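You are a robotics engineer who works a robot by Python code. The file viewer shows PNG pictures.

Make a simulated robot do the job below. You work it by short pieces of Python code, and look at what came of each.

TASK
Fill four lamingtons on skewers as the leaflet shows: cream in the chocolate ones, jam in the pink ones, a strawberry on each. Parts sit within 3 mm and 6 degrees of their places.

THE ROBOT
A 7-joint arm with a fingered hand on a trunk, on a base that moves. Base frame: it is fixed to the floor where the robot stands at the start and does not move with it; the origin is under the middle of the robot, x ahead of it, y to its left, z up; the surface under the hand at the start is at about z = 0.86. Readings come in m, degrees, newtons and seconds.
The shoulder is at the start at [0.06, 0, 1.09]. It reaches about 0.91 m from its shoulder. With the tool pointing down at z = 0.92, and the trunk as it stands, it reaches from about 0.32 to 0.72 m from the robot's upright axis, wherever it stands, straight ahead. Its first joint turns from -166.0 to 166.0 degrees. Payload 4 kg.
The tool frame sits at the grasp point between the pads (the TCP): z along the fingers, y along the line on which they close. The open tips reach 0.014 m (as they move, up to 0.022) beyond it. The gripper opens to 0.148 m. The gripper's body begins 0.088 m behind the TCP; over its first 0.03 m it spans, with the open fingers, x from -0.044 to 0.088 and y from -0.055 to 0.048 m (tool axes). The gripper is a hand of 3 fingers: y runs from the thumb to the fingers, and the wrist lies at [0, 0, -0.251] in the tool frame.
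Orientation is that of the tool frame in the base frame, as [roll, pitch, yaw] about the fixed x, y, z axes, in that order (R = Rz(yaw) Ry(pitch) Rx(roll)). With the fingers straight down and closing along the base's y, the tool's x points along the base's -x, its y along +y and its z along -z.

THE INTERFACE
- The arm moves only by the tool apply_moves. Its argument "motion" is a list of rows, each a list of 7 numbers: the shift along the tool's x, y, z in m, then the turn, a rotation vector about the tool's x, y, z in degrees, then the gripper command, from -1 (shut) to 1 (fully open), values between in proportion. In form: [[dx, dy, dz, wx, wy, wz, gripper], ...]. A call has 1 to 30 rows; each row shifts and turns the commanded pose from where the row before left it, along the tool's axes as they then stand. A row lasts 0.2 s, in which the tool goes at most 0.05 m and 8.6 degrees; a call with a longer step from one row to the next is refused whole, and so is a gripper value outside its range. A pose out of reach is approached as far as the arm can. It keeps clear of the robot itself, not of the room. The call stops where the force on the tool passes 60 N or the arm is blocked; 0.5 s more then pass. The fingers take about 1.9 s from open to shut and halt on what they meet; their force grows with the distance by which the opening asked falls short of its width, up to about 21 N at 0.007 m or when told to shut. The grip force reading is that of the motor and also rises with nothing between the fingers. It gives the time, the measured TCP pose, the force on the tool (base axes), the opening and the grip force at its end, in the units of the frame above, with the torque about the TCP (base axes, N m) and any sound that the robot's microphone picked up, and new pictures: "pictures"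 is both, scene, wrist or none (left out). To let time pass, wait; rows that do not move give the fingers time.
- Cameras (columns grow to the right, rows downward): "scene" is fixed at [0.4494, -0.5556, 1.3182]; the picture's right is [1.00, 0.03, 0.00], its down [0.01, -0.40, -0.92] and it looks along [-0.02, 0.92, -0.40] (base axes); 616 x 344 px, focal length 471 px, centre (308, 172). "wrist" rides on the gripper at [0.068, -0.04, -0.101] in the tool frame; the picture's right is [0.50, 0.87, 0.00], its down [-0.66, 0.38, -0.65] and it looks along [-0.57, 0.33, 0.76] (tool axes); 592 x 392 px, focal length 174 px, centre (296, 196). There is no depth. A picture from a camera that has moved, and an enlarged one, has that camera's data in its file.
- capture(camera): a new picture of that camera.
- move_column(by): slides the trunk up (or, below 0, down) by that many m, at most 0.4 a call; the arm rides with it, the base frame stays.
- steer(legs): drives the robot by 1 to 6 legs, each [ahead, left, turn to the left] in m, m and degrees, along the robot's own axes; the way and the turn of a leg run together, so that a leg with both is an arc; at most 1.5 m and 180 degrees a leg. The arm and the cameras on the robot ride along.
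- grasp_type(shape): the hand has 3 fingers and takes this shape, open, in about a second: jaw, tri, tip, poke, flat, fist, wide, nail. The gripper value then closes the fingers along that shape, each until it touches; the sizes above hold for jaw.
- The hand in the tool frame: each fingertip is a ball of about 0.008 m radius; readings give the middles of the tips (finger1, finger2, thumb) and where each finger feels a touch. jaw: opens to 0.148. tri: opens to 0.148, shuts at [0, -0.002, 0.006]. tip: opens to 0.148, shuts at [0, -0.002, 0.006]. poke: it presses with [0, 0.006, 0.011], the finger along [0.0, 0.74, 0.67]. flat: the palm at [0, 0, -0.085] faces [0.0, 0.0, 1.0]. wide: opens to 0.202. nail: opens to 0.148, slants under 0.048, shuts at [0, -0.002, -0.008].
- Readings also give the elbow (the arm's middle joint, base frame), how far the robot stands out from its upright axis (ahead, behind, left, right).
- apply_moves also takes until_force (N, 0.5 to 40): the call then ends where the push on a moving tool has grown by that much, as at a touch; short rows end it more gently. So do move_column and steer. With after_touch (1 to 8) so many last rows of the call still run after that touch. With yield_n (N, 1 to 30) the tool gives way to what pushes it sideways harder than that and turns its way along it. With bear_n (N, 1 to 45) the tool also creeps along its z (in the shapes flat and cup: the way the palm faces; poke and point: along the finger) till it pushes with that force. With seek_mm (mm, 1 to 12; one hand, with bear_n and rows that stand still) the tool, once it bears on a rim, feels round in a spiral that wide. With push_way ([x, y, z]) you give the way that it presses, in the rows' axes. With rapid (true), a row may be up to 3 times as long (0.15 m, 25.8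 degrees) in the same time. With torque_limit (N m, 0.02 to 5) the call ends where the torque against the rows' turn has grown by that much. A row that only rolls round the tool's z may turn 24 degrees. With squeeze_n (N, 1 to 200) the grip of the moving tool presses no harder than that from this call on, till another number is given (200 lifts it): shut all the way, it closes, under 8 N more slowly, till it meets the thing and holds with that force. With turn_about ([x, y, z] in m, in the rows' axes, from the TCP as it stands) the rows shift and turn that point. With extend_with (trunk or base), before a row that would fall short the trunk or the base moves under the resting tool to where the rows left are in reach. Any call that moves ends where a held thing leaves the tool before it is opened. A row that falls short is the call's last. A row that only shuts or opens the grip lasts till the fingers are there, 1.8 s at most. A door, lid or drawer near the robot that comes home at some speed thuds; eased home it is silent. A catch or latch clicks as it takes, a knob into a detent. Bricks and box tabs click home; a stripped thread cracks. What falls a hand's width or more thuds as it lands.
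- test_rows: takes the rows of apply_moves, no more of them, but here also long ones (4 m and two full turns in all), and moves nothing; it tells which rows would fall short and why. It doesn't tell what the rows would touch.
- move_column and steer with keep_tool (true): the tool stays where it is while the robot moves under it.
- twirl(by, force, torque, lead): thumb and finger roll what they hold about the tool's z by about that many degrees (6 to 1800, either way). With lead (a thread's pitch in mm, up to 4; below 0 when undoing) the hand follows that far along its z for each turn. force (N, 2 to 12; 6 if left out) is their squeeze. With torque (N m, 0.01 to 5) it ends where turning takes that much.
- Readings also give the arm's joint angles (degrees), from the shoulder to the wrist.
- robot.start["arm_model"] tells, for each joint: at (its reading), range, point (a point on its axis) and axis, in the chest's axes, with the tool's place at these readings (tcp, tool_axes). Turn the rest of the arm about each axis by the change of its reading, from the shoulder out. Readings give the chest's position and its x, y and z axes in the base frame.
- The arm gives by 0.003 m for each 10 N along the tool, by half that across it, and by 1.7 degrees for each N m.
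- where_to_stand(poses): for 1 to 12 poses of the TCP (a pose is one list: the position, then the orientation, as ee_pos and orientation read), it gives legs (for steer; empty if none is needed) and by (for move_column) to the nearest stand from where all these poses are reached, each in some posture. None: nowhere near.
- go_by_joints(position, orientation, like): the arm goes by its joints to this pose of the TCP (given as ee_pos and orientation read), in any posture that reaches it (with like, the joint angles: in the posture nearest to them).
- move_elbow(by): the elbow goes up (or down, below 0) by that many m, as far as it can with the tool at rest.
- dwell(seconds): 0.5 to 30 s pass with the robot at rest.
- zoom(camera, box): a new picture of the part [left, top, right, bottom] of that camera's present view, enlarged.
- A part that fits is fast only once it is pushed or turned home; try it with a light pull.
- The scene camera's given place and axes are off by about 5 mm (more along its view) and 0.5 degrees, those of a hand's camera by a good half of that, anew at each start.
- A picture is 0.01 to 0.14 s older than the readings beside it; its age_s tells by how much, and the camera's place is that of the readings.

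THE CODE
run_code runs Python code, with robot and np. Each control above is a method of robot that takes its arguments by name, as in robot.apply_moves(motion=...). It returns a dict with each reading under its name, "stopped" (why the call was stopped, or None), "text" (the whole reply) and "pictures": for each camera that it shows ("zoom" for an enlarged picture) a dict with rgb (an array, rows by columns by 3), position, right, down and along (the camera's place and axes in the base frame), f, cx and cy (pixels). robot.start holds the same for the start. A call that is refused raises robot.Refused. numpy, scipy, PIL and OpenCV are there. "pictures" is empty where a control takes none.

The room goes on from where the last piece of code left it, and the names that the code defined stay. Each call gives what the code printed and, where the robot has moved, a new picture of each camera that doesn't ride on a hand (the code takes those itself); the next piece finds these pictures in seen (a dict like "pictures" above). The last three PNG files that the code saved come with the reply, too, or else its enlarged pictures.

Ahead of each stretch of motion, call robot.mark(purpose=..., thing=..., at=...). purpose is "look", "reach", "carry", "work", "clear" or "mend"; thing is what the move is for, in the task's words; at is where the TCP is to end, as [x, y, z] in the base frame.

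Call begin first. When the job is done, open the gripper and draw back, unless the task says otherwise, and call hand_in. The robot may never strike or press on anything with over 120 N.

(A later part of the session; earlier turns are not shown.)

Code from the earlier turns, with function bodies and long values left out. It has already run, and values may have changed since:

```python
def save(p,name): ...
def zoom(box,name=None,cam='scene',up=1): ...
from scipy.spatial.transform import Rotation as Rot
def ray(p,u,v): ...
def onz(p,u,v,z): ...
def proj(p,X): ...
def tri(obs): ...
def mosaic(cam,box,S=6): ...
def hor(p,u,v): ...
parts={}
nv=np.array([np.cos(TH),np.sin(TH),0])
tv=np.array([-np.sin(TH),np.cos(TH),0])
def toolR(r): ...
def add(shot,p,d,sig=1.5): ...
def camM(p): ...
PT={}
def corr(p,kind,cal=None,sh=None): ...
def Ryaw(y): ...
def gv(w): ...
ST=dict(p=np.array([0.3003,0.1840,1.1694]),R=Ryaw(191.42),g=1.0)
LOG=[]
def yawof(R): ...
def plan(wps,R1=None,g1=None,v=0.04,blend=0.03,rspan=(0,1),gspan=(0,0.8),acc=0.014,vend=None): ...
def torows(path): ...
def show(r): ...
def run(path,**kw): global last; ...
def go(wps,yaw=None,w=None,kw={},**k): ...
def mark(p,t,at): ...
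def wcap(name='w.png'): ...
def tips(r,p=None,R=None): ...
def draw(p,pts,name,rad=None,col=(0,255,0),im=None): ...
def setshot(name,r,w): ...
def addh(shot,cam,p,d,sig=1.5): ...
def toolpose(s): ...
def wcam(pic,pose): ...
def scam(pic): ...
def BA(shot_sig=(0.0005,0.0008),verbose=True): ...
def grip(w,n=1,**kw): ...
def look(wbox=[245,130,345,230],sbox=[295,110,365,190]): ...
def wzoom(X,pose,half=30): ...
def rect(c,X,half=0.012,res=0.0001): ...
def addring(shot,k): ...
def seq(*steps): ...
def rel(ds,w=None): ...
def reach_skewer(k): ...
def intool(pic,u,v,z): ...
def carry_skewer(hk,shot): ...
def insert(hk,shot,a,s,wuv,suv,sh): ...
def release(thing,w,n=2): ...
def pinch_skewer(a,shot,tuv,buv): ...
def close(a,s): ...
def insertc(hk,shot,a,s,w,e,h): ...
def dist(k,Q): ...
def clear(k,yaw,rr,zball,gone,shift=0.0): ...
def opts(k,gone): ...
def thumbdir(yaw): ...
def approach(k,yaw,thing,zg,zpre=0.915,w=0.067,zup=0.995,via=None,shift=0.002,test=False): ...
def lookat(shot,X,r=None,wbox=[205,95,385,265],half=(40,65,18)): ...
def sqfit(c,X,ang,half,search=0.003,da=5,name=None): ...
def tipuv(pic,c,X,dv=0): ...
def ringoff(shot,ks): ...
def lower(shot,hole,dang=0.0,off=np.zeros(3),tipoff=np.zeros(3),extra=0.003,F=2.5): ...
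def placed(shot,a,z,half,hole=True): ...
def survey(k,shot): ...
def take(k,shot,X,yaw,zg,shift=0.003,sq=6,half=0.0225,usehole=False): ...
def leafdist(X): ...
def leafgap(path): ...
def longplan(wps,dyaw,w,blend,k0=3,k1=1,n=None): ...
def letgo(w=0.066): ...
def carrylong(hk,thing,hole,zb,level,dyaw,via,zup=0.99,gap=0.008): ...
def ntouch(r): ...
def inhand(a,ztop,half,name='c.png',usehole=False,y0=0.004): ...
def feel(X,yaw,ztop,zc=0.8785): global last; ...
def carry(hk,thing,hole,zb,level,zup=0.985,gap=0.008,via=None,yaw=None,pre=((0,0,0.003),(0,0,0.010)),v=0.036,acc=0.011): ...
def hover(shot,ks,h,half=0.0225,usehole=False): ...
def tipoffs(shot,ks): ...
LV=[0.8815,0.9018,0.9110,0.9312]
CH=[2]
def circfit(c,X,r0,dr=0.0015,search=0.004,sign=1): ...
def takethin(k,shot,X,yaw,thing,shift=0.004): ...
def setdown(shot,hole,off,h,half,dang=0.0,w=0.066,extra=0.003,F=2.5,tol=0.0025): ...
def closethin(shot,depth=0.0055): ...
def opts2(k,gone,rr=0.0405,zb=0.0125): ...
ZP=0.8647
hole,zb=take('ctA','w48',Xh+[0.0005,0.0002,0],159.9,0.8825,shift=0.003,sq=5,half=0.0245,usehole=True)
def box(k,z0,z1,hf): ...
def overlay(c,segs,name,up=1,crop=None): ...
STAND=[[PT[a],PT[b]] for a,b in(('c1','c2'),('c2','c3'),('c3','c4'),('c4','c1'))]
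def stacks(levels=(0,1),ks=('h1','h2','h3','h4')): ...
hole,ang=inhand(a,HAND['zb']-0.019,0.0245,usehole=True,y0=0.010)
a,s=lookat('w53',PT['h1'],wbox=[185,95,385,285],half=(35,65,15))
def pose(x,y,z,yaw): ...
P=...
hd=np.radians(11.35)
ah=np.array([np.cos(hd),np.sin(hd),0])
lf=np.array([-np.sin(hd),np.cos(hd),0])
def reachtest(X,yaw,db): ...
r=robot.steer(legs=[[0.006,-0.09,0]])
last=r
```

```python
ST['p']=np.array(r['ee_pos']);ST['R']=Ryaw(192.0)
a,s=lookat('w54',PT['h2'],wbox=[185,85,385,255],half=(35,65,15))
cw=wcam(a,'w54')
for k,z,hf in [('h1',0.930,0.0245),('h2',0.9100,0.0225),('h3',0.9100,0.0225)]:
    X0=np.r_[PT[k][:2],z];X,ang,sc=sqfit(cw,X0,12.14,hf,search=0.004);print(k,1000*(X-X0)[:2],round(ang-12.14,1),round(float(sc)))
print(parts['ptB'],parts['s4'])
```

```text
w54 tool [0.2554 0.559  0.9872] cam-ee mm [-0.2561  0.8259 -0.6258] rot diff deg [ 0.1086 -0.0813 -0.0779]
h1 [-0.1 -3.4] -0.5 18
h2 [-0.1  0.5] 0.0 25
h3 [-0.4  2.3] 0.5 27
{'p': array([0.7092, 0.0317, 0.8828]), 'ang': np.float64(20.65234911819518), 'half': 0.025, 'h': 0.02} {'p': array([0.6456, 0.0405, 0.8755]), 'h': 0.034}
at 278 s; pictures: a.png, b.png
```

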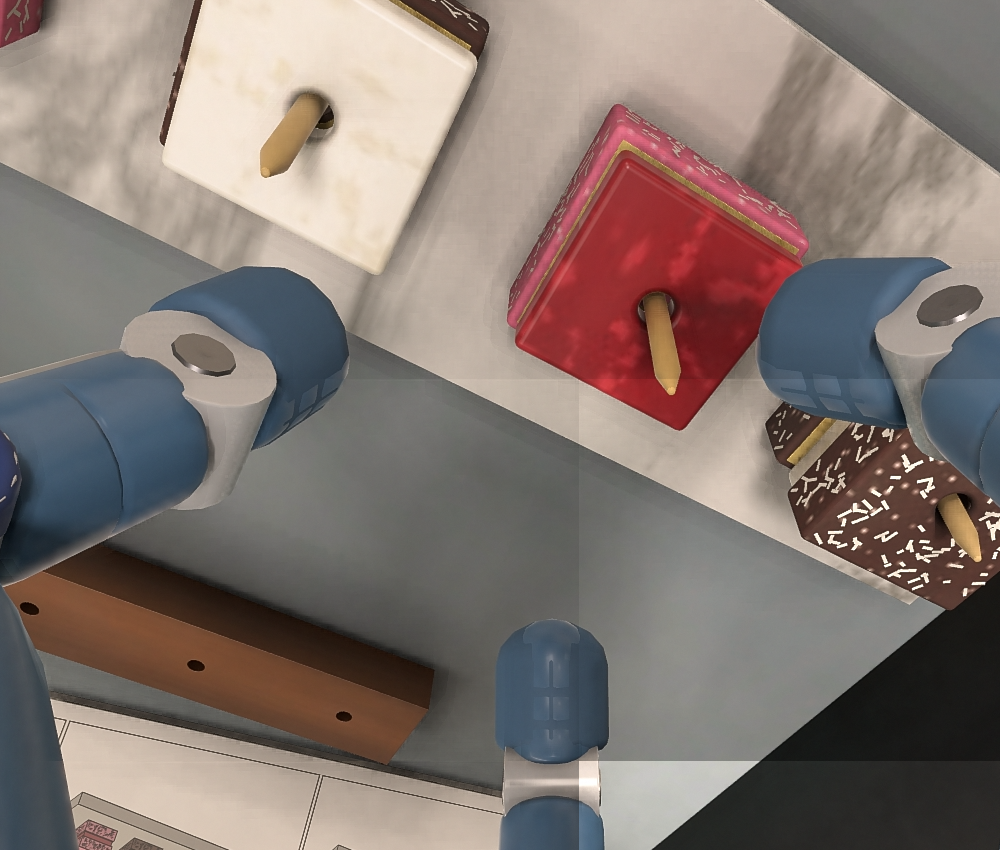

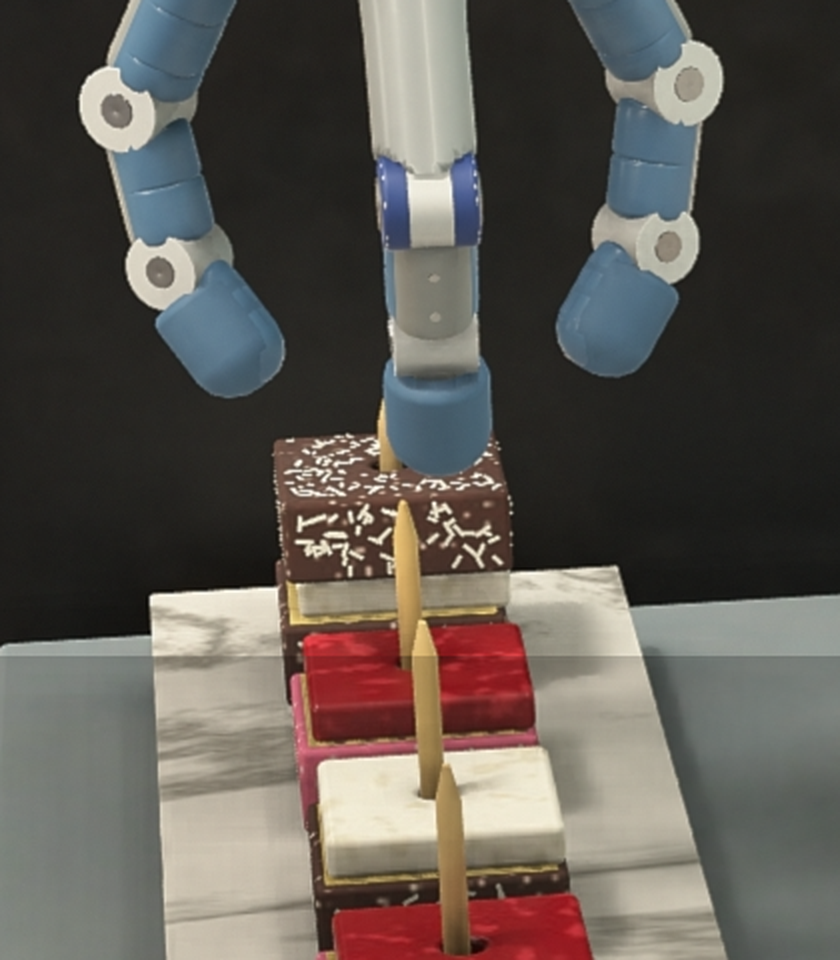

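```python
gone=[k for k in parts if k not in ('ptA','ptB','ctB','s1','s2','s3','s4')]
opts('ptB',gone)
def fly(k,yaw,thing,zg,zpre,w,via,shift,lift=None,zmid=0.945,test=False):
    X=parts[k]['p']+thumbdir(yaw)*shift;p=ST['p']
    wps=([[p[0],p[1],lift]] if lift else [])+[via,[X[0],X[1],zmid],[X[0],X[1],zpre]]
    L=np.linalg.norm(np.diff(np.array([p]+wps),axis=0),axis=1);f0=min(0.4,L[0]*0.9/L.sum()) if lift else 0.05
    path=plan(wps,Ryaw(yaw),gv(w),blend=([0.025] if lift else [])+[0.08,0.03],rspan=(f0,0.92),gspan=(f0,0.8))
    t=robot.test_rows(motion=torows(path[:30]))['text'];print(len(path),t[:300],'leaflet gap',round(leafgap(path),3))
    if test or 'every row is in reach' not in t or leafgap(path)<0.02: return
    mark('reach',thing,[X[0],X[1],zg]);r=run(path);print(r['fingertips'],r['joint angles']);return r
VIA=nv*0.45+tv*0.26+[0,0,0.985];print(VIA)
r=fly('ptB',110.7,'pink top',0.883,0.918,0.066,VIA,0.002)
if r: CH[0]=0;X,ang=survey('ptB','w55')
```

```text
ptB yaw 20.7 gap 4.9 (ctB) ball centre to paper edge 5.7
   ptB yaw 110.7 gap 5.6 (s4) ball centre to paper edge -3.0
   ptB yaw 200.7 gap -9.2 (s4) ball centre to paper edge -13.4
   ptB yaw 290.7 gap 10.3 (s4) ball centre to paper edge -8.8
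[0.3873 0.3465 0.985 ]
21 every row is in reach
fingertips at the last pose, as now bent (base frame): [[0.715, 0.072, 0.914], [0.74, 0.004, 0.914], [0.669, 0.016, 0.914]] leaflet gap 0.143
t 283.0 pos [0.7095, 0.0299, 0.9207] err mm [ 2.2 -1.1  2.7] ori [180.0, 0.0, 110.8] F [-0.6, -0.9, -0.3] w 0.0673 gf 0.0 stop None
   > joints allow a turn about the tool's z of: [210.0, -150.0]
[[0.0359, 0.0212, 0.006], [-0.0371, 0.0216, 0.006], [0.0003, -0.0406, 0.0054]] [12.5, 66.1, -5.4, 34.7, 5.0, 79.3, -25.1]
w55 tool [0.7093 0.0303 0.921 ] cam-ee mm [-0.3545  0.7815  0.5121] rot diff deg [-0.1512 -0.0861  0.044 ]
hole [0.7094 0.0331 0.8828] d mm [0.2 1.4] r 0.004 sc 47 | square [0. 0.] ang 20.7 was 20.7 sc 33
at 283 s; pictures: scene, a.png, b.png, c.png
```

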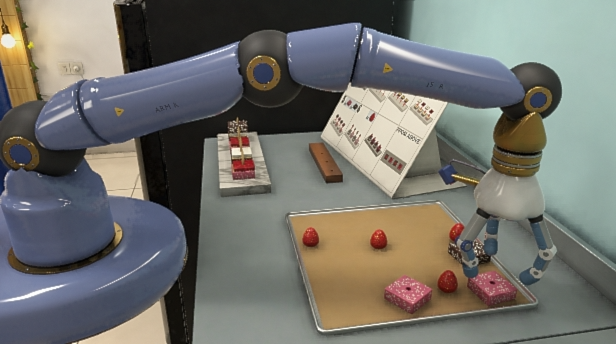

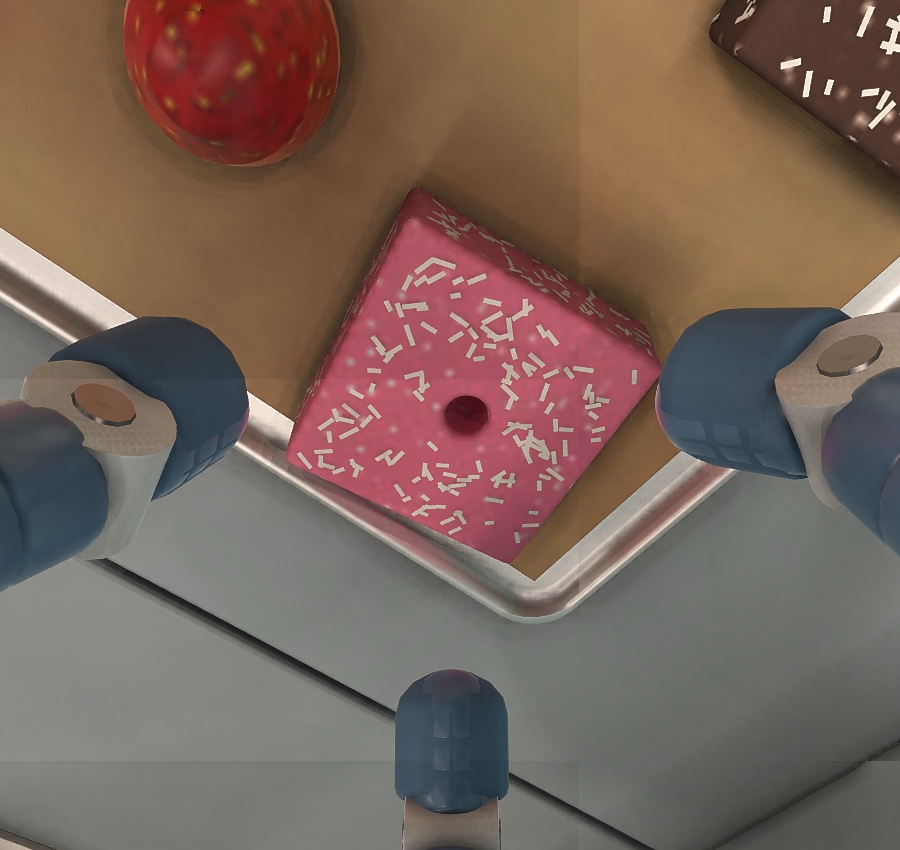

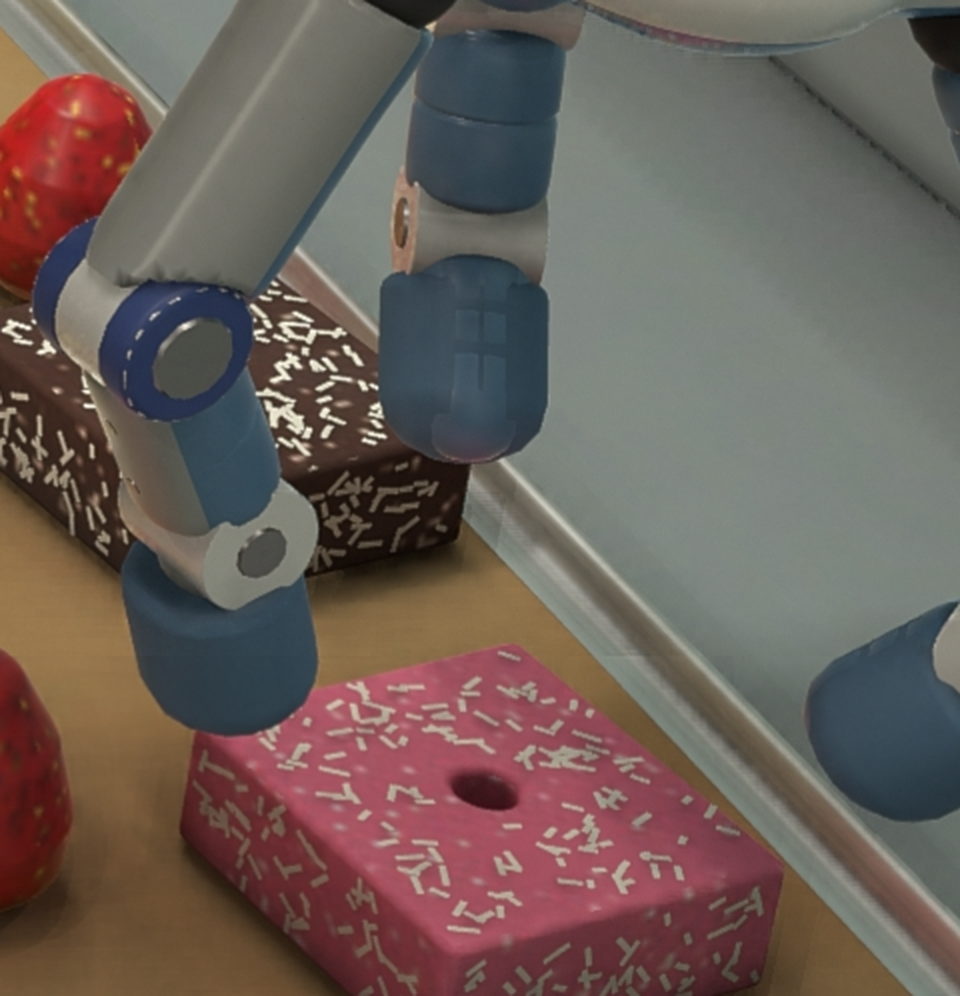

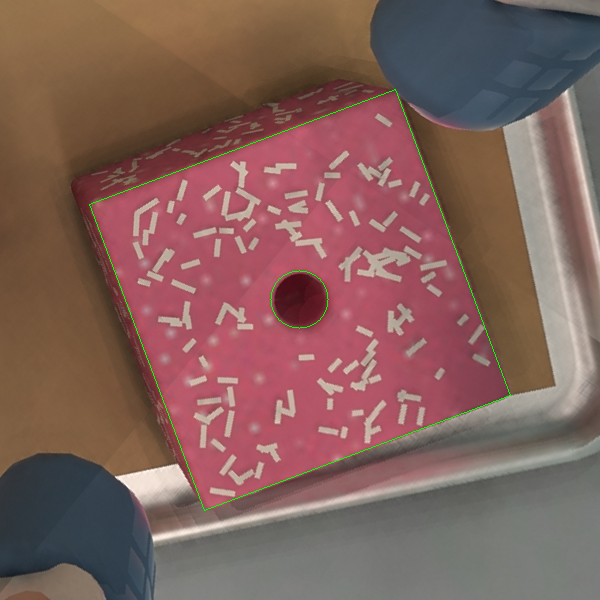

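```python
def take2(k,shot,X,yaw,zg,shift=0.003,sq=8,half=0.0245,ztol=(-0.0015,0.0017)):
    ST['p']=toolpose(shot)[0].copy();X=X+thumbdir(yaw)*shift
    r=go([[X[0],X[1],zg+0.022],[X[0],X[1],zg]],yaw=yaw,rspan=(0,0.3),v=0.008,acc=0.006,blend=0.005,kw=dict(until_force=3));assert not r['stopped']
    e=np.array(r['ee_pos'])-np.r_[X[:2],zg];assert ztol[0]<e[2]<ztol[1] and np.linalg.norm(e[:2])<0.0025,e
    return shut2(k,shot,sq,half)
def shut2(k,shot,sq=8,half=0.0245):
    r=grip(0.0,n=1,squeeze_n=sq);assert ntouch(r)==3
    a=mosaic('wrist',[240,115,365,235],S=5);setshot(shot+'g',r,a);p=toolpose(shot+'g')[0];ST['p']=(ST['p']+p)/2;z=ST['p'][2]
    hole,ang=inhand(a,z-parts[k]['p'][2],half,usehole=True,y0=0.007);return hole,z-ZP
hole,zb=take2('ptB','w55',X,110.7,0.8835)
print(hole,zb)
```

```text
t 285.0 pos [0.7036, 0.033, 0.8832] err mm [-2.9  1.  -0.3] ori [179.9, 0.0, 110.9] F [0.2, 0.7, -0.2] w 0.0673 gf 0.1 stop None
   > joints allow a turn about the tool's z of: [210.0, -160.0]
Traceback (most recent call last):
  File "code103", line 10, in <module>
    hole,zb=take2('ptB','w55',X,110.7,0.8835)
            ~~~~~^^^^^^^^^^^^^^^^^^^^^^^^^^^^
  File "code103", line 4, in take2
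    e=np.array(r['ee_pos'])-np.r_[X[:2],zg];assert ztol[0]<e[2]<ztol[1] and np.linalg.norm(e[:2])<0.0025,e
                                                   ^^^^^^^^^^^^^^^^^^^^^^^^^^^^^^^^^^^^^^^^^^^^^^^^^^^^^
AssertionError: [-0.0029  0.001  -0.0003]
at 285 s; pictures: scene
```

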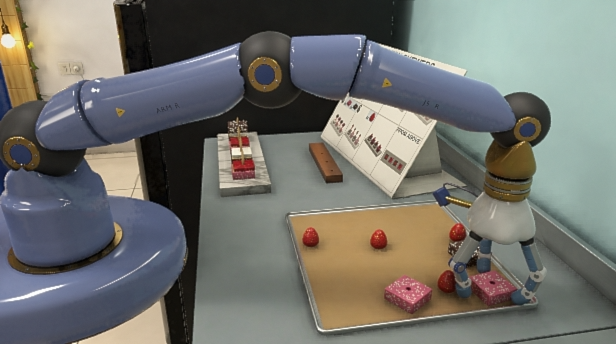

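```python
a,s=lookat('w56',parts['ptB']['p'],wbox=[185,75,385,245],half=(50,50,25))
p=toolpose('w56')[0]
hole,ang=inhand(a,p[2]-parts['ptB']['p'][2],0.0245,usehole=True,y0=0.005)
```

```text
w56 tool [0.7041 0.0336 0.8827] cam-ee mm [ 0.9893  1.2303 -0.9742] rot diff deg [-0.1204 -0.008  -0.046 ]
in hand: hole [-1.4  3. ] r 0.004 sc 41 square [-1.4  3.3] ang 0.5 sc 29
at 285 s; pictures: a.png, b.png, c.png
```

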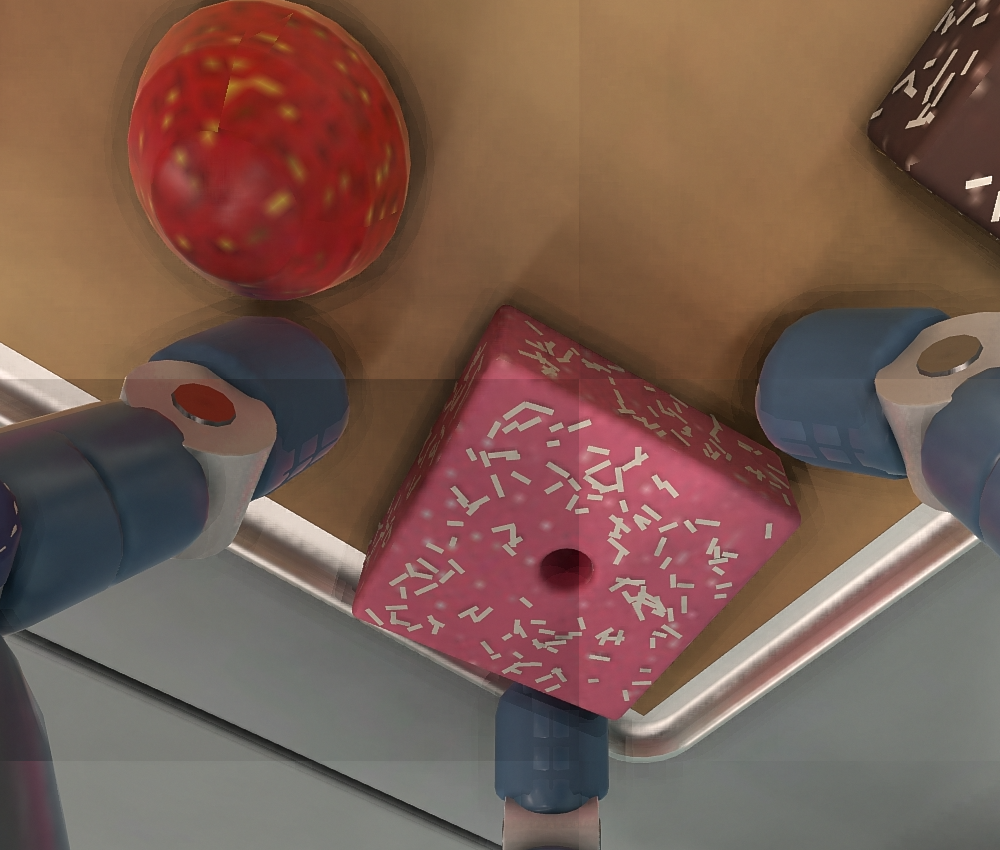

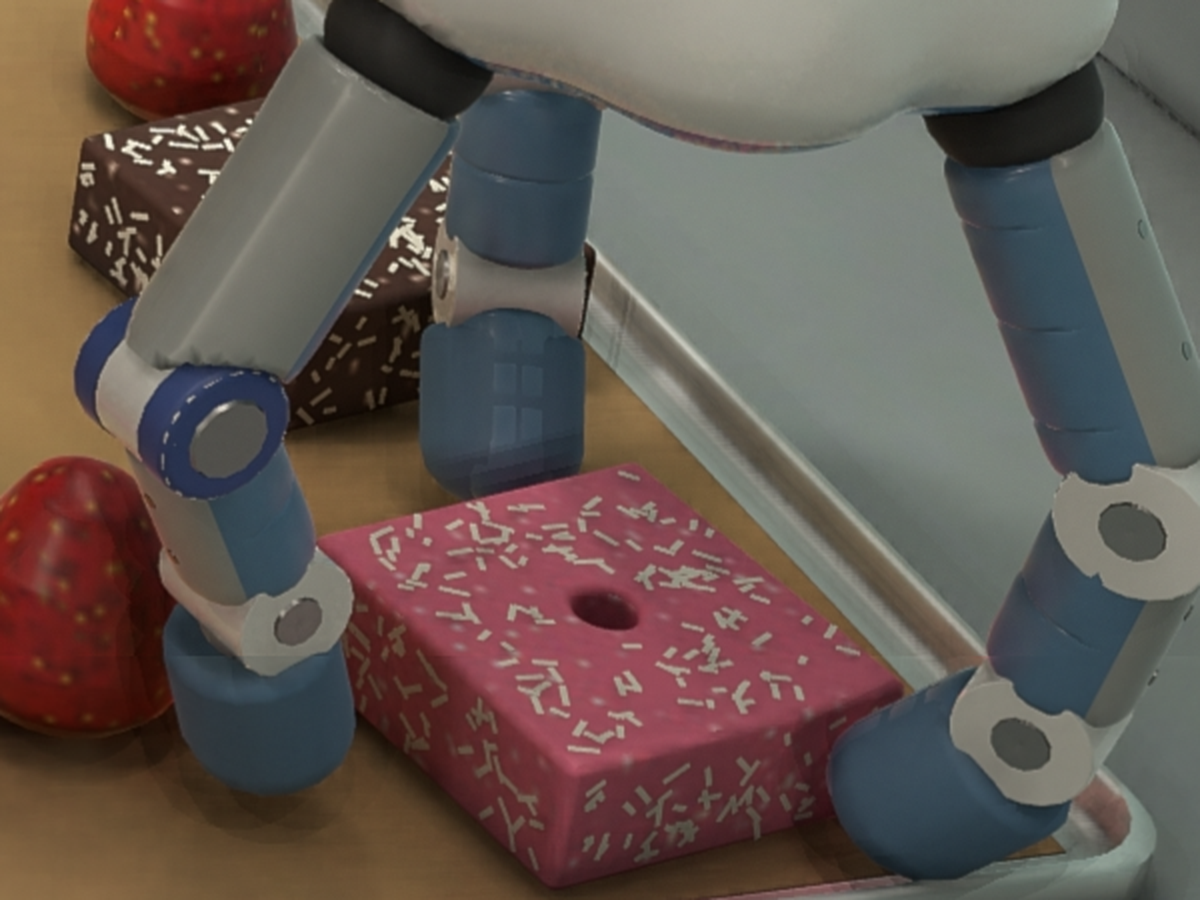

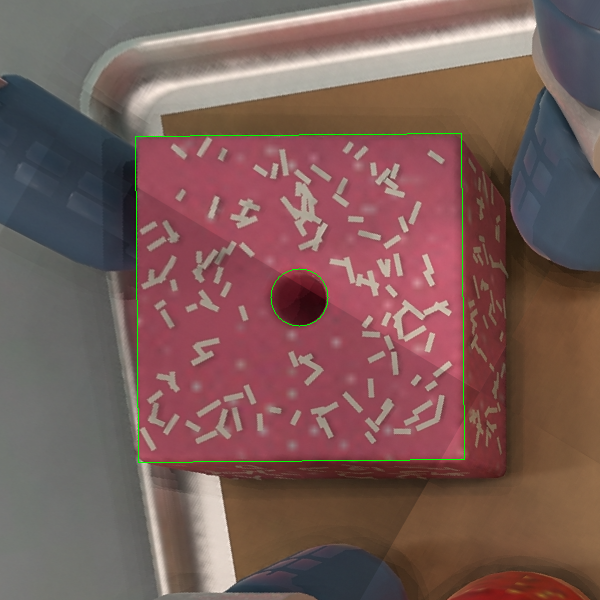

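```python
ST['p']=toolpose('w56')[0].copy()
hole,zb=shut2('ptB','w56');print(hole,zb,last['fingertips'])
```

```text
t 286.7 pos [0.7037, 0.033, 0.8835] err mm [-0.4 -0.6  0.8] ori [179.8, 0.1, 110.9] F [0.6, -0.4, 1.1] w 0.045 gf 0.0 stop None
   > mean force: [-0.1, 0.03, 0.02]
   > joints allow a turn about the tool's z of: [210.0, -160.0]
Traceback (most recent call last):
  File "code105", line 2, in <module>
    hole,zb=shut2('ptB','w56');print(hole,zb,last['fingertips'])
            ~~~~~^^^^^^^^^^^^^
  File "code103", line 7, in shut2
    r=grip(0.0,n=1,squeeze_n=sq);assert ntouch(r)==3
                                        ^^^^^^^^^^^^
AssertionError
at 287 s; pictures: scene
```

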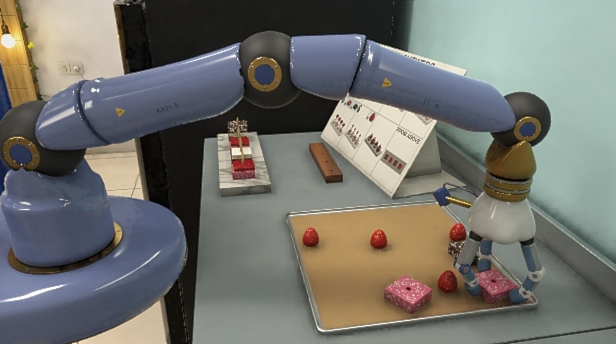

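```python
print(last['text'])
a,s=lookat('w57',parts['ptB']['p'],wbox=[205,95,385,265],half=(50,50,25))
p=toolpose('w57')[0]
hole,ang=inhand(a,p[2]-parts['ptB']['p'][2],0.0245,usehole=True,y0=0.008)
for q in LOG[-14:]: print(q[2]['clock'],q[2]['grip_width'],q[2]['gripper_force'],q[2]['fingertips'],q[2].get('touch'))
```

```text
clock: 286.7
ee_pos: [0.7037, 0.033, 0.8835]
orientation: [179.8, 0.1, 110.9]
ft_force: [0.6, -0.4, 1.1]
mean force: [-0.1, 0.03, 0.02]
ft_torque: [-0.03, 0.02, 0.01]
grip_width: 0.045
gripper_force: 0.0
shape: tri
fingertips: [[0.0326, 0.0188, 0.0056], [-0.0326, 0.0196, 0.0055], [-0.001, -0.023, 0.0056]]
joint angles: [12.0, 66.4, -5.3, 40.7, 5.0, 73.0, -25.1]
elbow: [0.383, 0.0525, 1.1967]
joints allow a turn about the tool's z of: [210.0, -160.0]
trunk travel left (down, up): [-0.527, 0.063]
robot x, y, heading: [0.0029, 0.0501, 11.3]
stands out: [0.739, 0.306, 0.335, 0.305]
chest position: [0.004, 0.0497, 1.0924]
chest axes: [[0.9805, 0.1964, -0.0001], [-0.1964, 0.9805, 0.0], [0.0001, 0.0, 1.0]]
w57 tool [0.7042 0.0336 0.883 ] cam-ee mm [ 1.0416  1.1773 -0.9549] rot diff deg [-0.0653  0.0772 -0.046 ]
in hand: hole [1.4 8. ] r 0.004 sc 39 square [1.1 8.3] ang -1.0 sc 29
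255.6 0.0606 0.1 [[0.0327, 0.0187, 0.0057], [-0.0328, 0.0188, 0.0055], [0.0002, -0.0383, 0.0059]] None
259.1 0.0661 0.1 [[0.0348, 0.0206, 0.0059], [-0.0349, 0.0212, 0.0057], [0.0002, -0.0417, 0.0063]] None
261.0 0.0661 0.1 [[0.0348, 0.0206, 0.0059], [-0.0349, 0.0212, 0.0057], [0.0002, -0.0417, 0.0063]] None
262.5 0.0433 0.0 [[0.0332, 0.0189, 0.0061], [-0.0314, 0.0186, 0.0056], [-0.0006, -0.0222, 0.0063]] [None, None, [-0.0002, -0.0141, 0.0058]]
263.2 0.0674 0.0 [[0.0366, 0.0206, 0.0062], [-0.0368, 0.021, 0.0062], [-0.0002, -0.0424, 0.0067]] None
263.7 0.0674 0.0 [[0.0366, 0.0206, 0.0062], [-0.0368, 0.021, 0.0062], [-0.0002, -0.0424, 0.0067]] None
265.7 0.0422 8.3 [[0.0309, 0.0172, 0.0045], [-0.0303, 0.0167, 0.0063], [-0.0008, -0.0206, 0.0042]] [[0.0256, 0.0168, 0.0056], [-0.0229, 0.0164, 0.0059], [0.0, -0.0142, 0.0051]]
270.8 0.0422 7.4 [[0.0309, 0.0172, 0.0045], [-0.03, 0.0157, 0.0053], [-0.0008, -0.0206, 0.0042]] [[0.0255, 0.0167, 0.0053], [-0.0235, 0.0166, 0.0048], [-0.0001, -0.0134, 0.0061]]
274.1 0.0413 8.1 [[0.0309, 0.0172, 0.0045], [-0.03, 0.0157, 0.0053], [-0.0008, -0.0206, 0.0042]] [[0.0255, 0.017, 0.0045], [-0.0253, 0.0158, 0.0044], [0.0, -0.0144, 0.005]]
275.6 0.0686 0.0 [[0.0371, 0.021, 0.0056], [-0.0367, 0.0212, 0.0064], [0.0003, -0.0406, 0.0054]] None
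276.9 0.0673 0.1 [[0.0359, 0.0212, 0.006], [-0.0371, 0.0216, 0.006], [0.0003, -0.0406, 0.0054]] None
283.0 0.0673 0.0 [[0.0359, 0.0212, 0.006], [-0.0371, 0.0216, 0.006], [0.0003, -0.0406, 0.0054]] None
285.0 0.0673 0.1 [[0.0359, 0.0212, 0.006], [-0.0371, 0.0216, 0.006], [0.0003, -0.0406, 0.0054]] None
286.7 0.045 0.0 [[0.0326, 0.0188, 0.0056], [-0.0326, 0.0196, 0.0055], [-0.001, -0.023, 0.0056]] None
at 287 s; pictures: a.png, b.png, c.png
```

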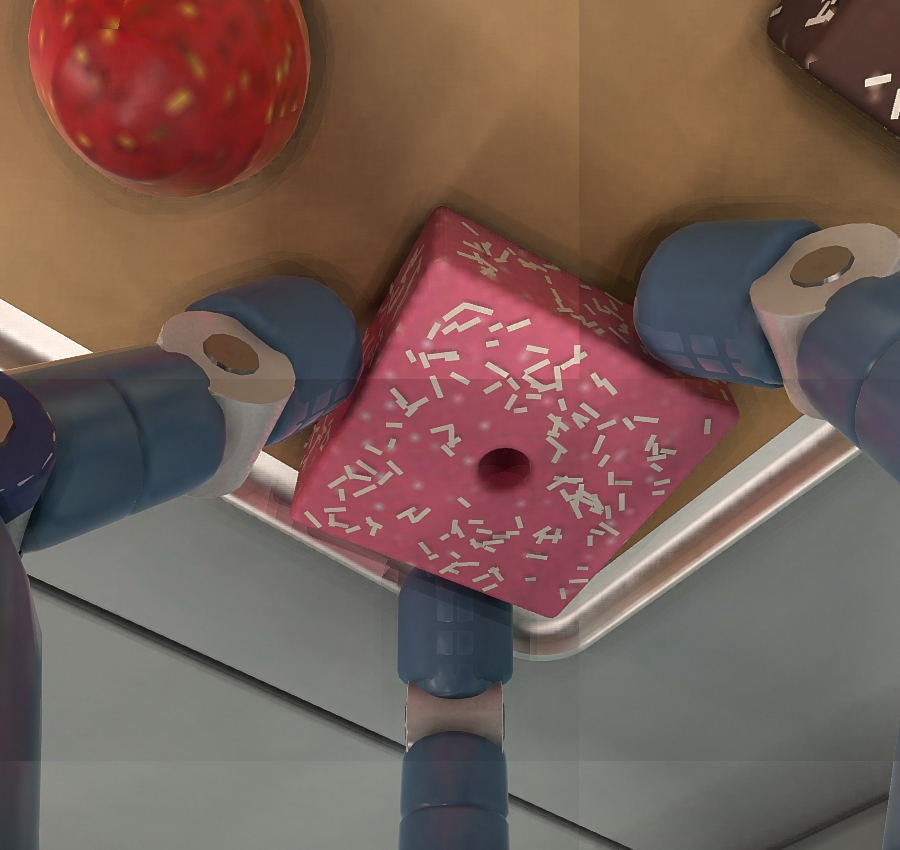

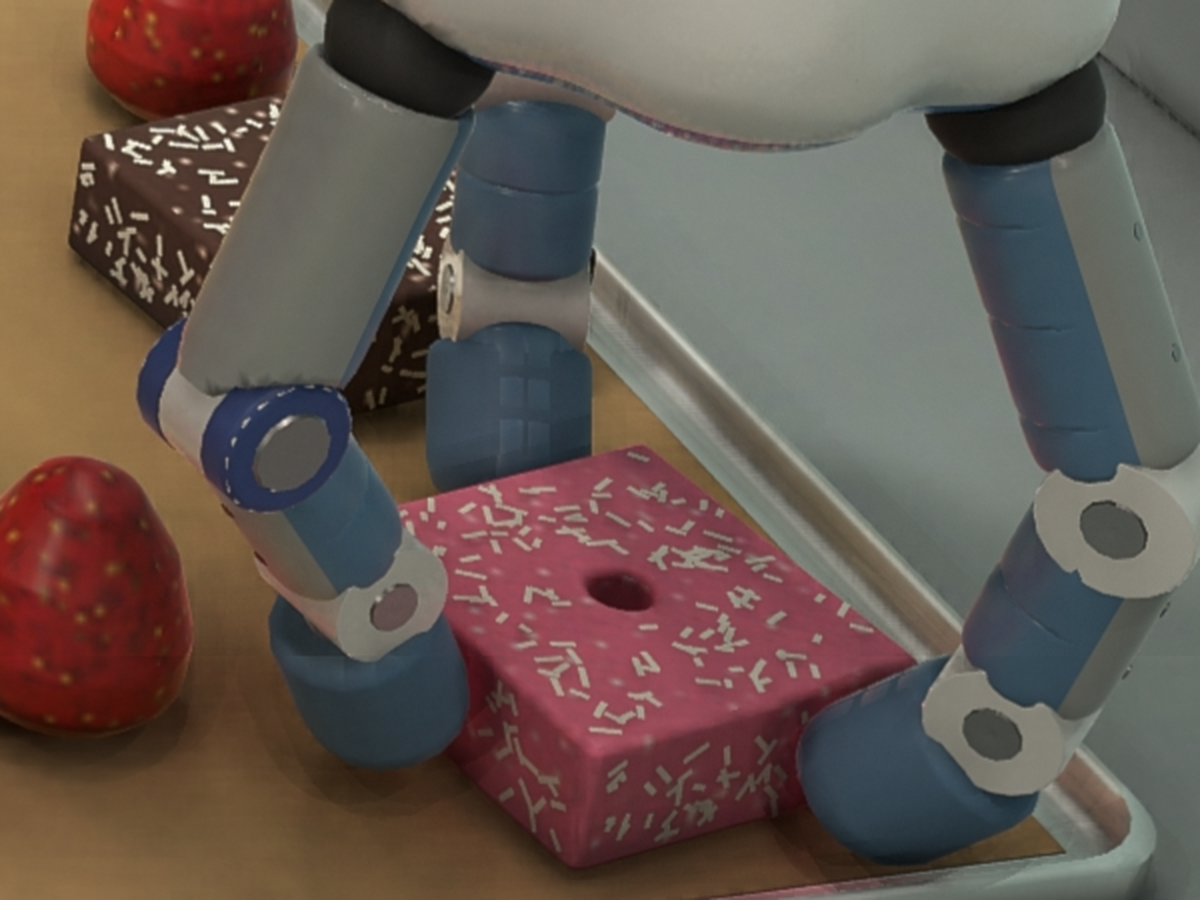

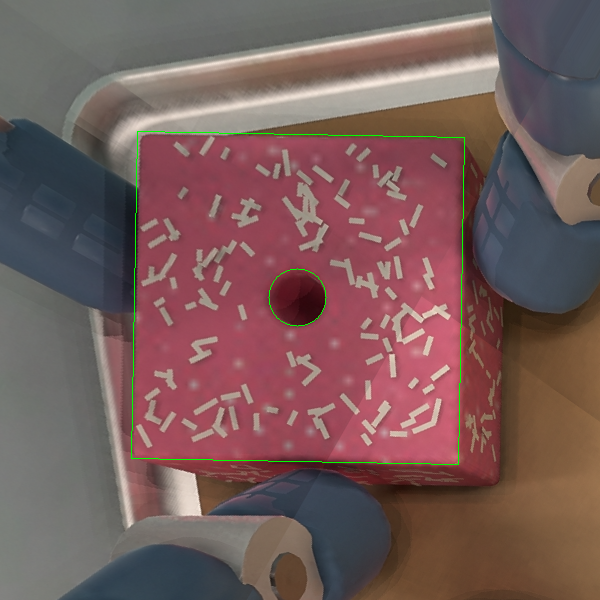

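```python
mark('mend','pink top',ST['p'])
r=grip(0.066)
hole,zb=shut2('ptB','w57');print(hole,zb,last['fingertips'])
```

```text
t 287.5 pos [0.7037, 0.033, 0.8836] err mm [-0.4 -0.6  0.9] ori [179.8, 0.1, 110.9] F [-0.4, 0.0, 0.6] w 0.0652 gf 0.0 stop None
   > mean force: [-0.16, -0.17, -0.03]
   > joints allow a turn about the tool's z of: [210.0, -160.0]
t 289.7 pos [0.7037, 0.033, 0.8834] err mm [-0.4 -0.6  0.7] ori [179.8, 0.1, 110.9] F [0.5, -0.1, 1.0] w 0.0382 gf 8.0 stop None
   > mean force: [-0.06, -0.08, 0.03]
   > touch: [[0.0256, 0.0167, 0.0053], [-0.0242, 0.0159, 0.0058], [-0.0006, -0.011, 0.0051]]
   > joints allow a turn about the tool's z of: [210.0, -160.0]
w57g tool [0.7043 0.0336 0.8829] cam-ee mm [ 1.1332  1.175  -0.9589] rot diff deg [-0.0671  0.0862 -0.0472]
in hand: hole [ 1.8 12.6] r 0.004 sc 35 square [ 1.5 12.9] ang 0.0 sc 31
[0.0014 0.0128] 0.018116733709375277 [[0.0322, 0.0164, 0.0065], [-0.0306, 0.0152, 0.006], [0.0004, -0.0163, 0.0045]]
at 290 s; pictures: scene, c.png
```

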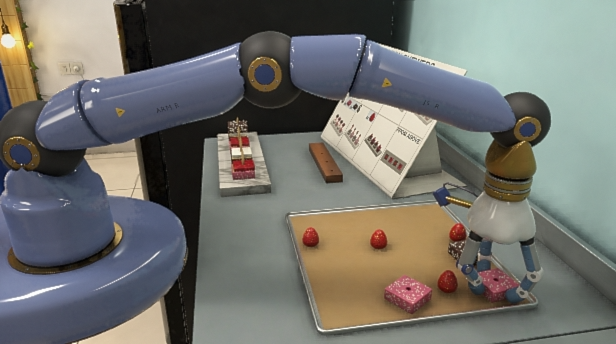

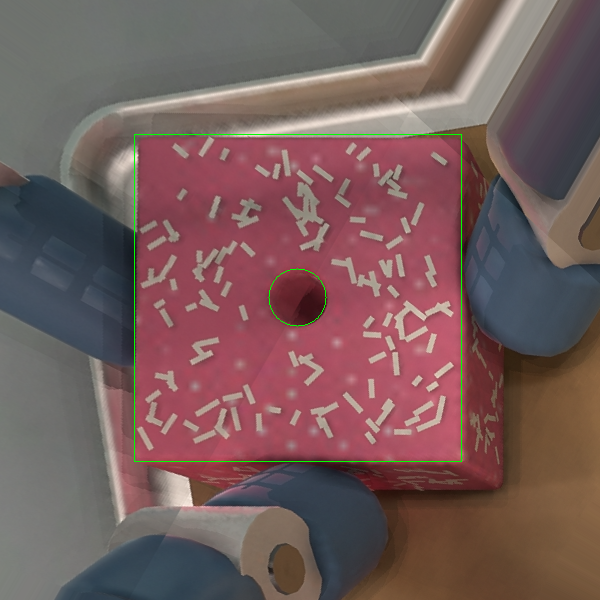

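```python
r=carry('h2','pink top',hole,zb,LV[2],via=nv*0.47+tv*0.25+[0,0,0.988])
hole,ang,off=hover('w58',[],0.019,0.0245,True)
```

```text
t 295.6 pos [0.2501, 0.5665, 0.9704] err mm [ 0.7 -0.2 -0.9] ori [-179.9, 0.1, -168.1] F [-0.4, -0.2, -0.5] w 0.0389 gf 8.0 stop None
   > touch: [[0.0258, 0.0184, 0.0051], [-0.0234, 0.0169, 0.0061], [-0.0007, -0.0102, 0.0043]]
   > joints allow a turn about the tool's z of: [240.0, -170.0]
w58 tool [0.2503 0.5665 0.9698] cam-ee mm [ 0.4231  0.0267 -1.1267] rot diff deg [ 0.1146 -0.135  -0.0273]
in hand: hole [ 2.6 13.4] r 0.0038 sc 51 square [ 2.3 13.4] ang -0.5 sc 27
at 296 s; pictures: scene, a.png, b.png, c.png
```

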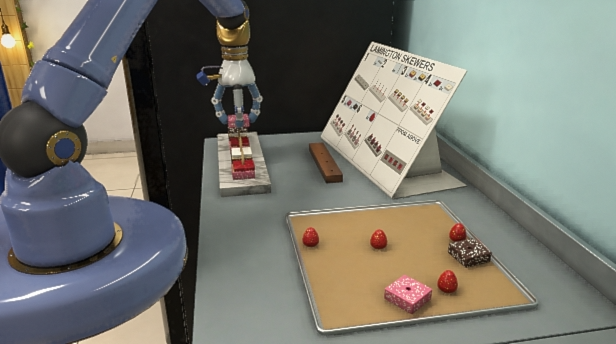

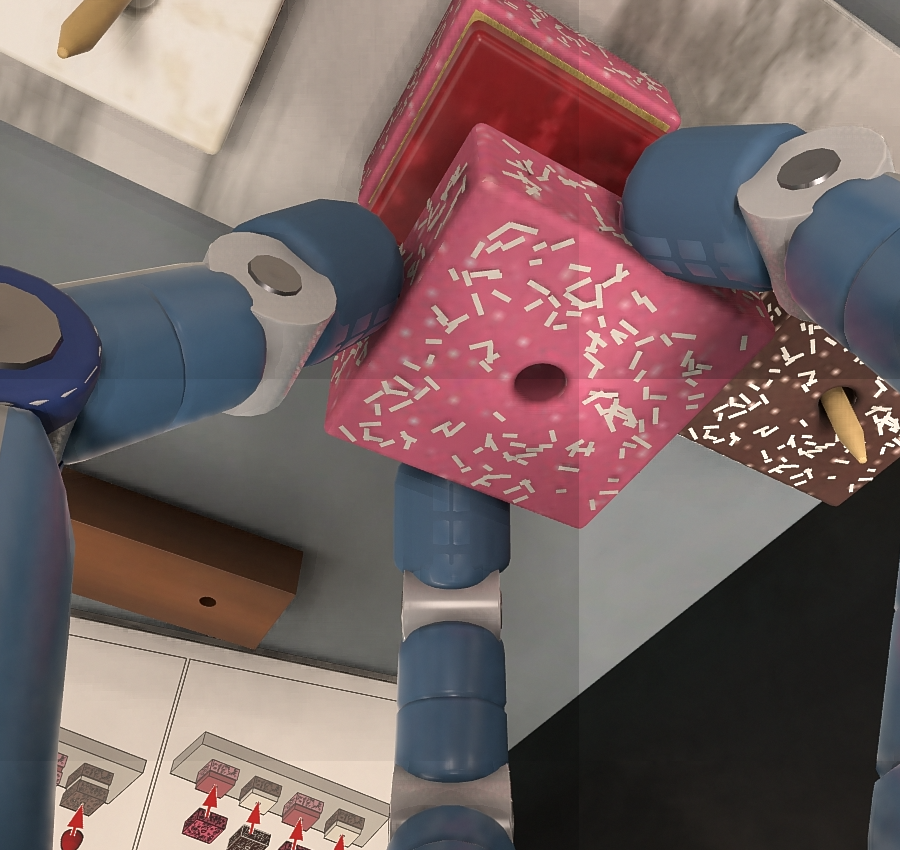

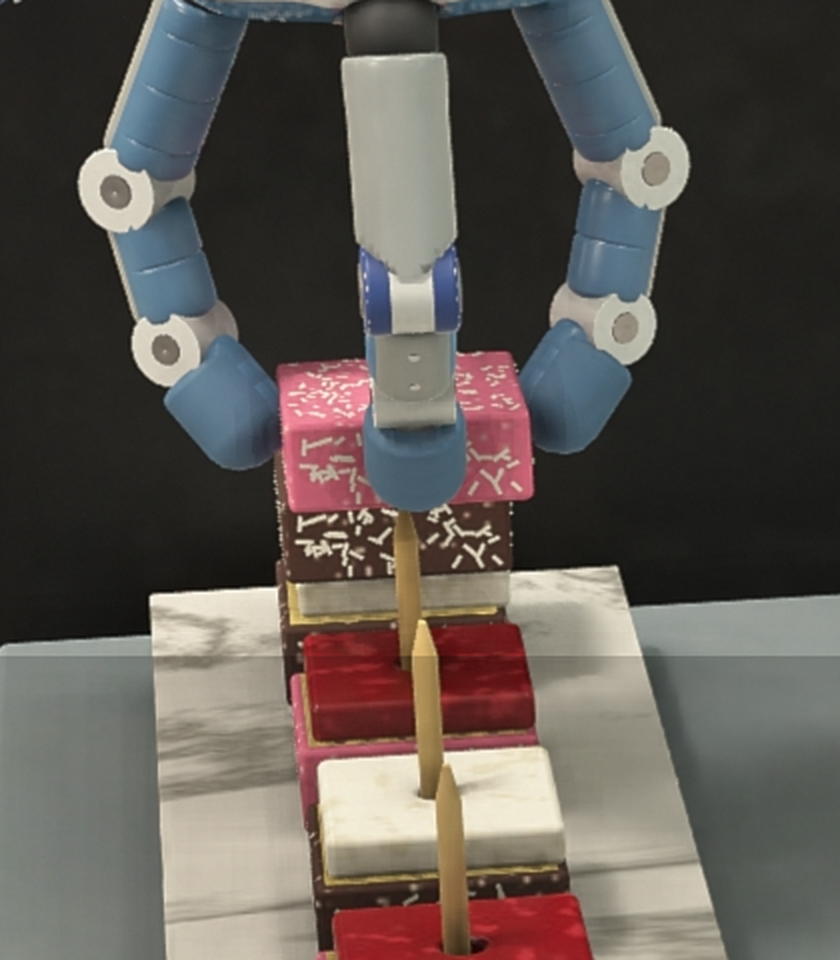

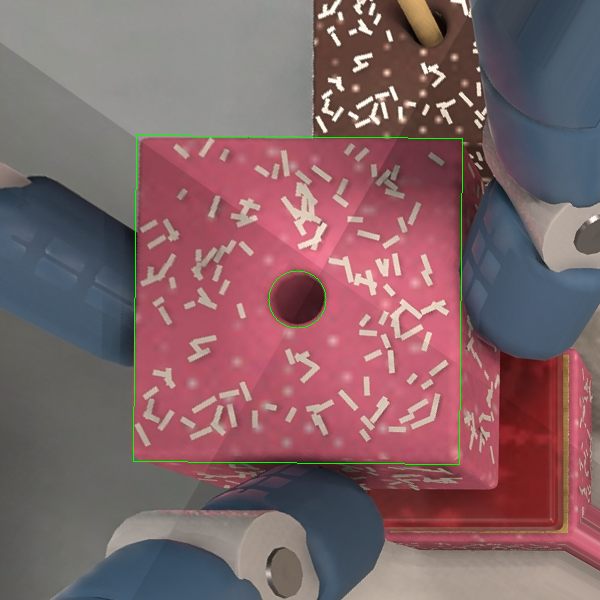

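```python
r=lower('w58',np.array([0.0018,0.0135]))
a,s=lookat('w59',PT['h2'],wbox=[205,115,385,285],half=(35,65,15))
placed('w59',a,0.911+0.019,0.0245)
```

```text
shift mm [-0.4206 -0.4104] final z 0.9291167337093753
t 298.7 pos [0.2499, 0.564, 0.9275] err mm [0. 0. 0.] ori [180.0, 0.1, -168.0] F [0.3, -0.7, 2.1] w 0.0382 gf 8.1 stop stopped in row 13: the force on the tool changed by as much as was asked; the commanded pose now lies on the row's line, as far along as the tool got
   > touch: [[0.0257, 0.0182, 0.0048], [-0.0239, 0.017, 0.006], [0.0004, -0.0103, 0.0053]]
   > joints allow a turn about the tool's z of: [240.0, -170.0]
   > stopped in row 13: the force on the tool changed by as much as was asked; the commanded pose now lies on the row's line, as far along as the tool got
underside above its level, mm: -1.6167337093753176
w59 tool [0.2495 0.5645 0.9277] cam-ee mm [-0.832   0.9558  0.3024] rot diff deg [ 0.1044 -0.067  -0.0999]
placed: off mm [-1.8 -2.7] angle off 0.0 score 27
at 299 s; pictures: scene, a.png, b.png
```

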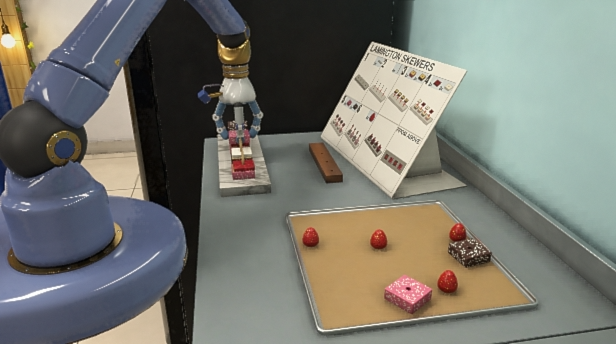

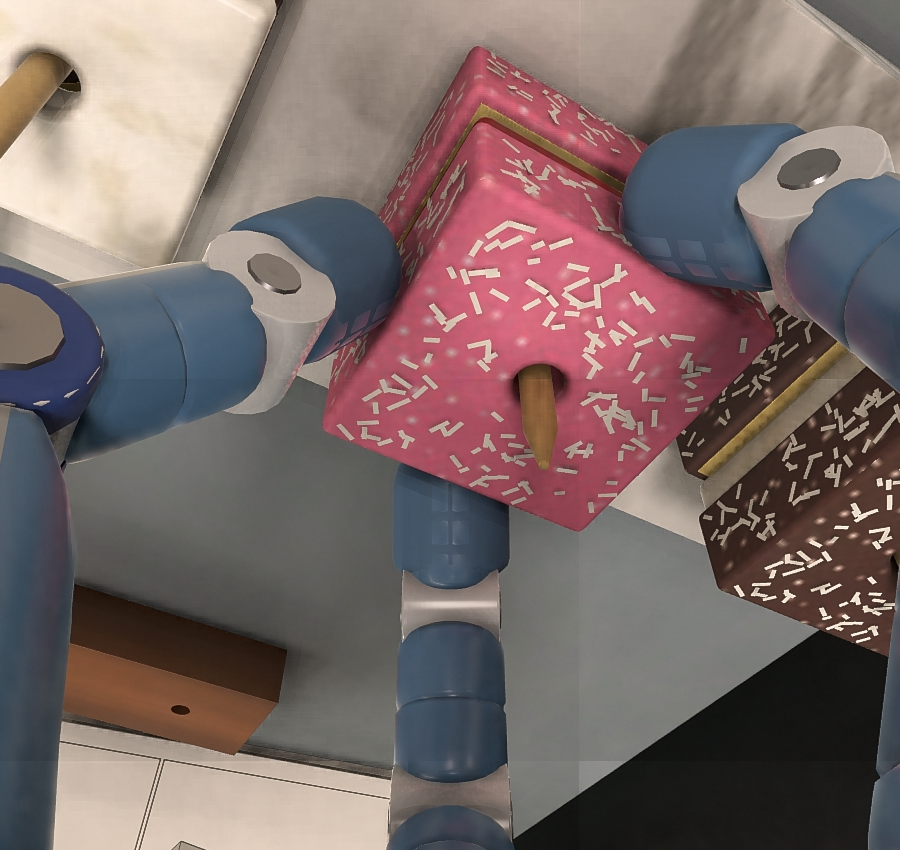

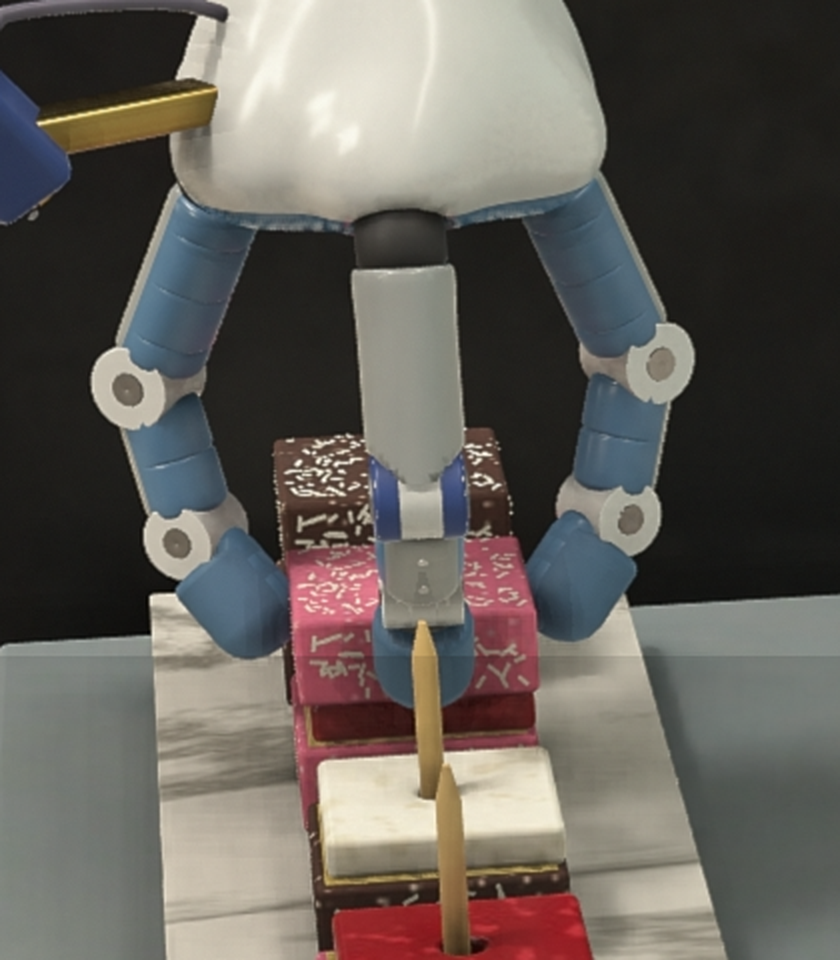

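```python
a=mosaic('wrist',[225,85,375,235],S=6);cw=wcam(a,'w59')
segs=STAND+[s_ for k in ('h1','h2','h3') for (z0,z1,hf) in [(0.8805,0.9000,0.0245),(0.9095,0.9287,0.0245)] for s_ in box(k,z0,z1,hf)]
overlay(cw,segs,'a.png')
```

```text
at 299 s; pictures: a.png
```

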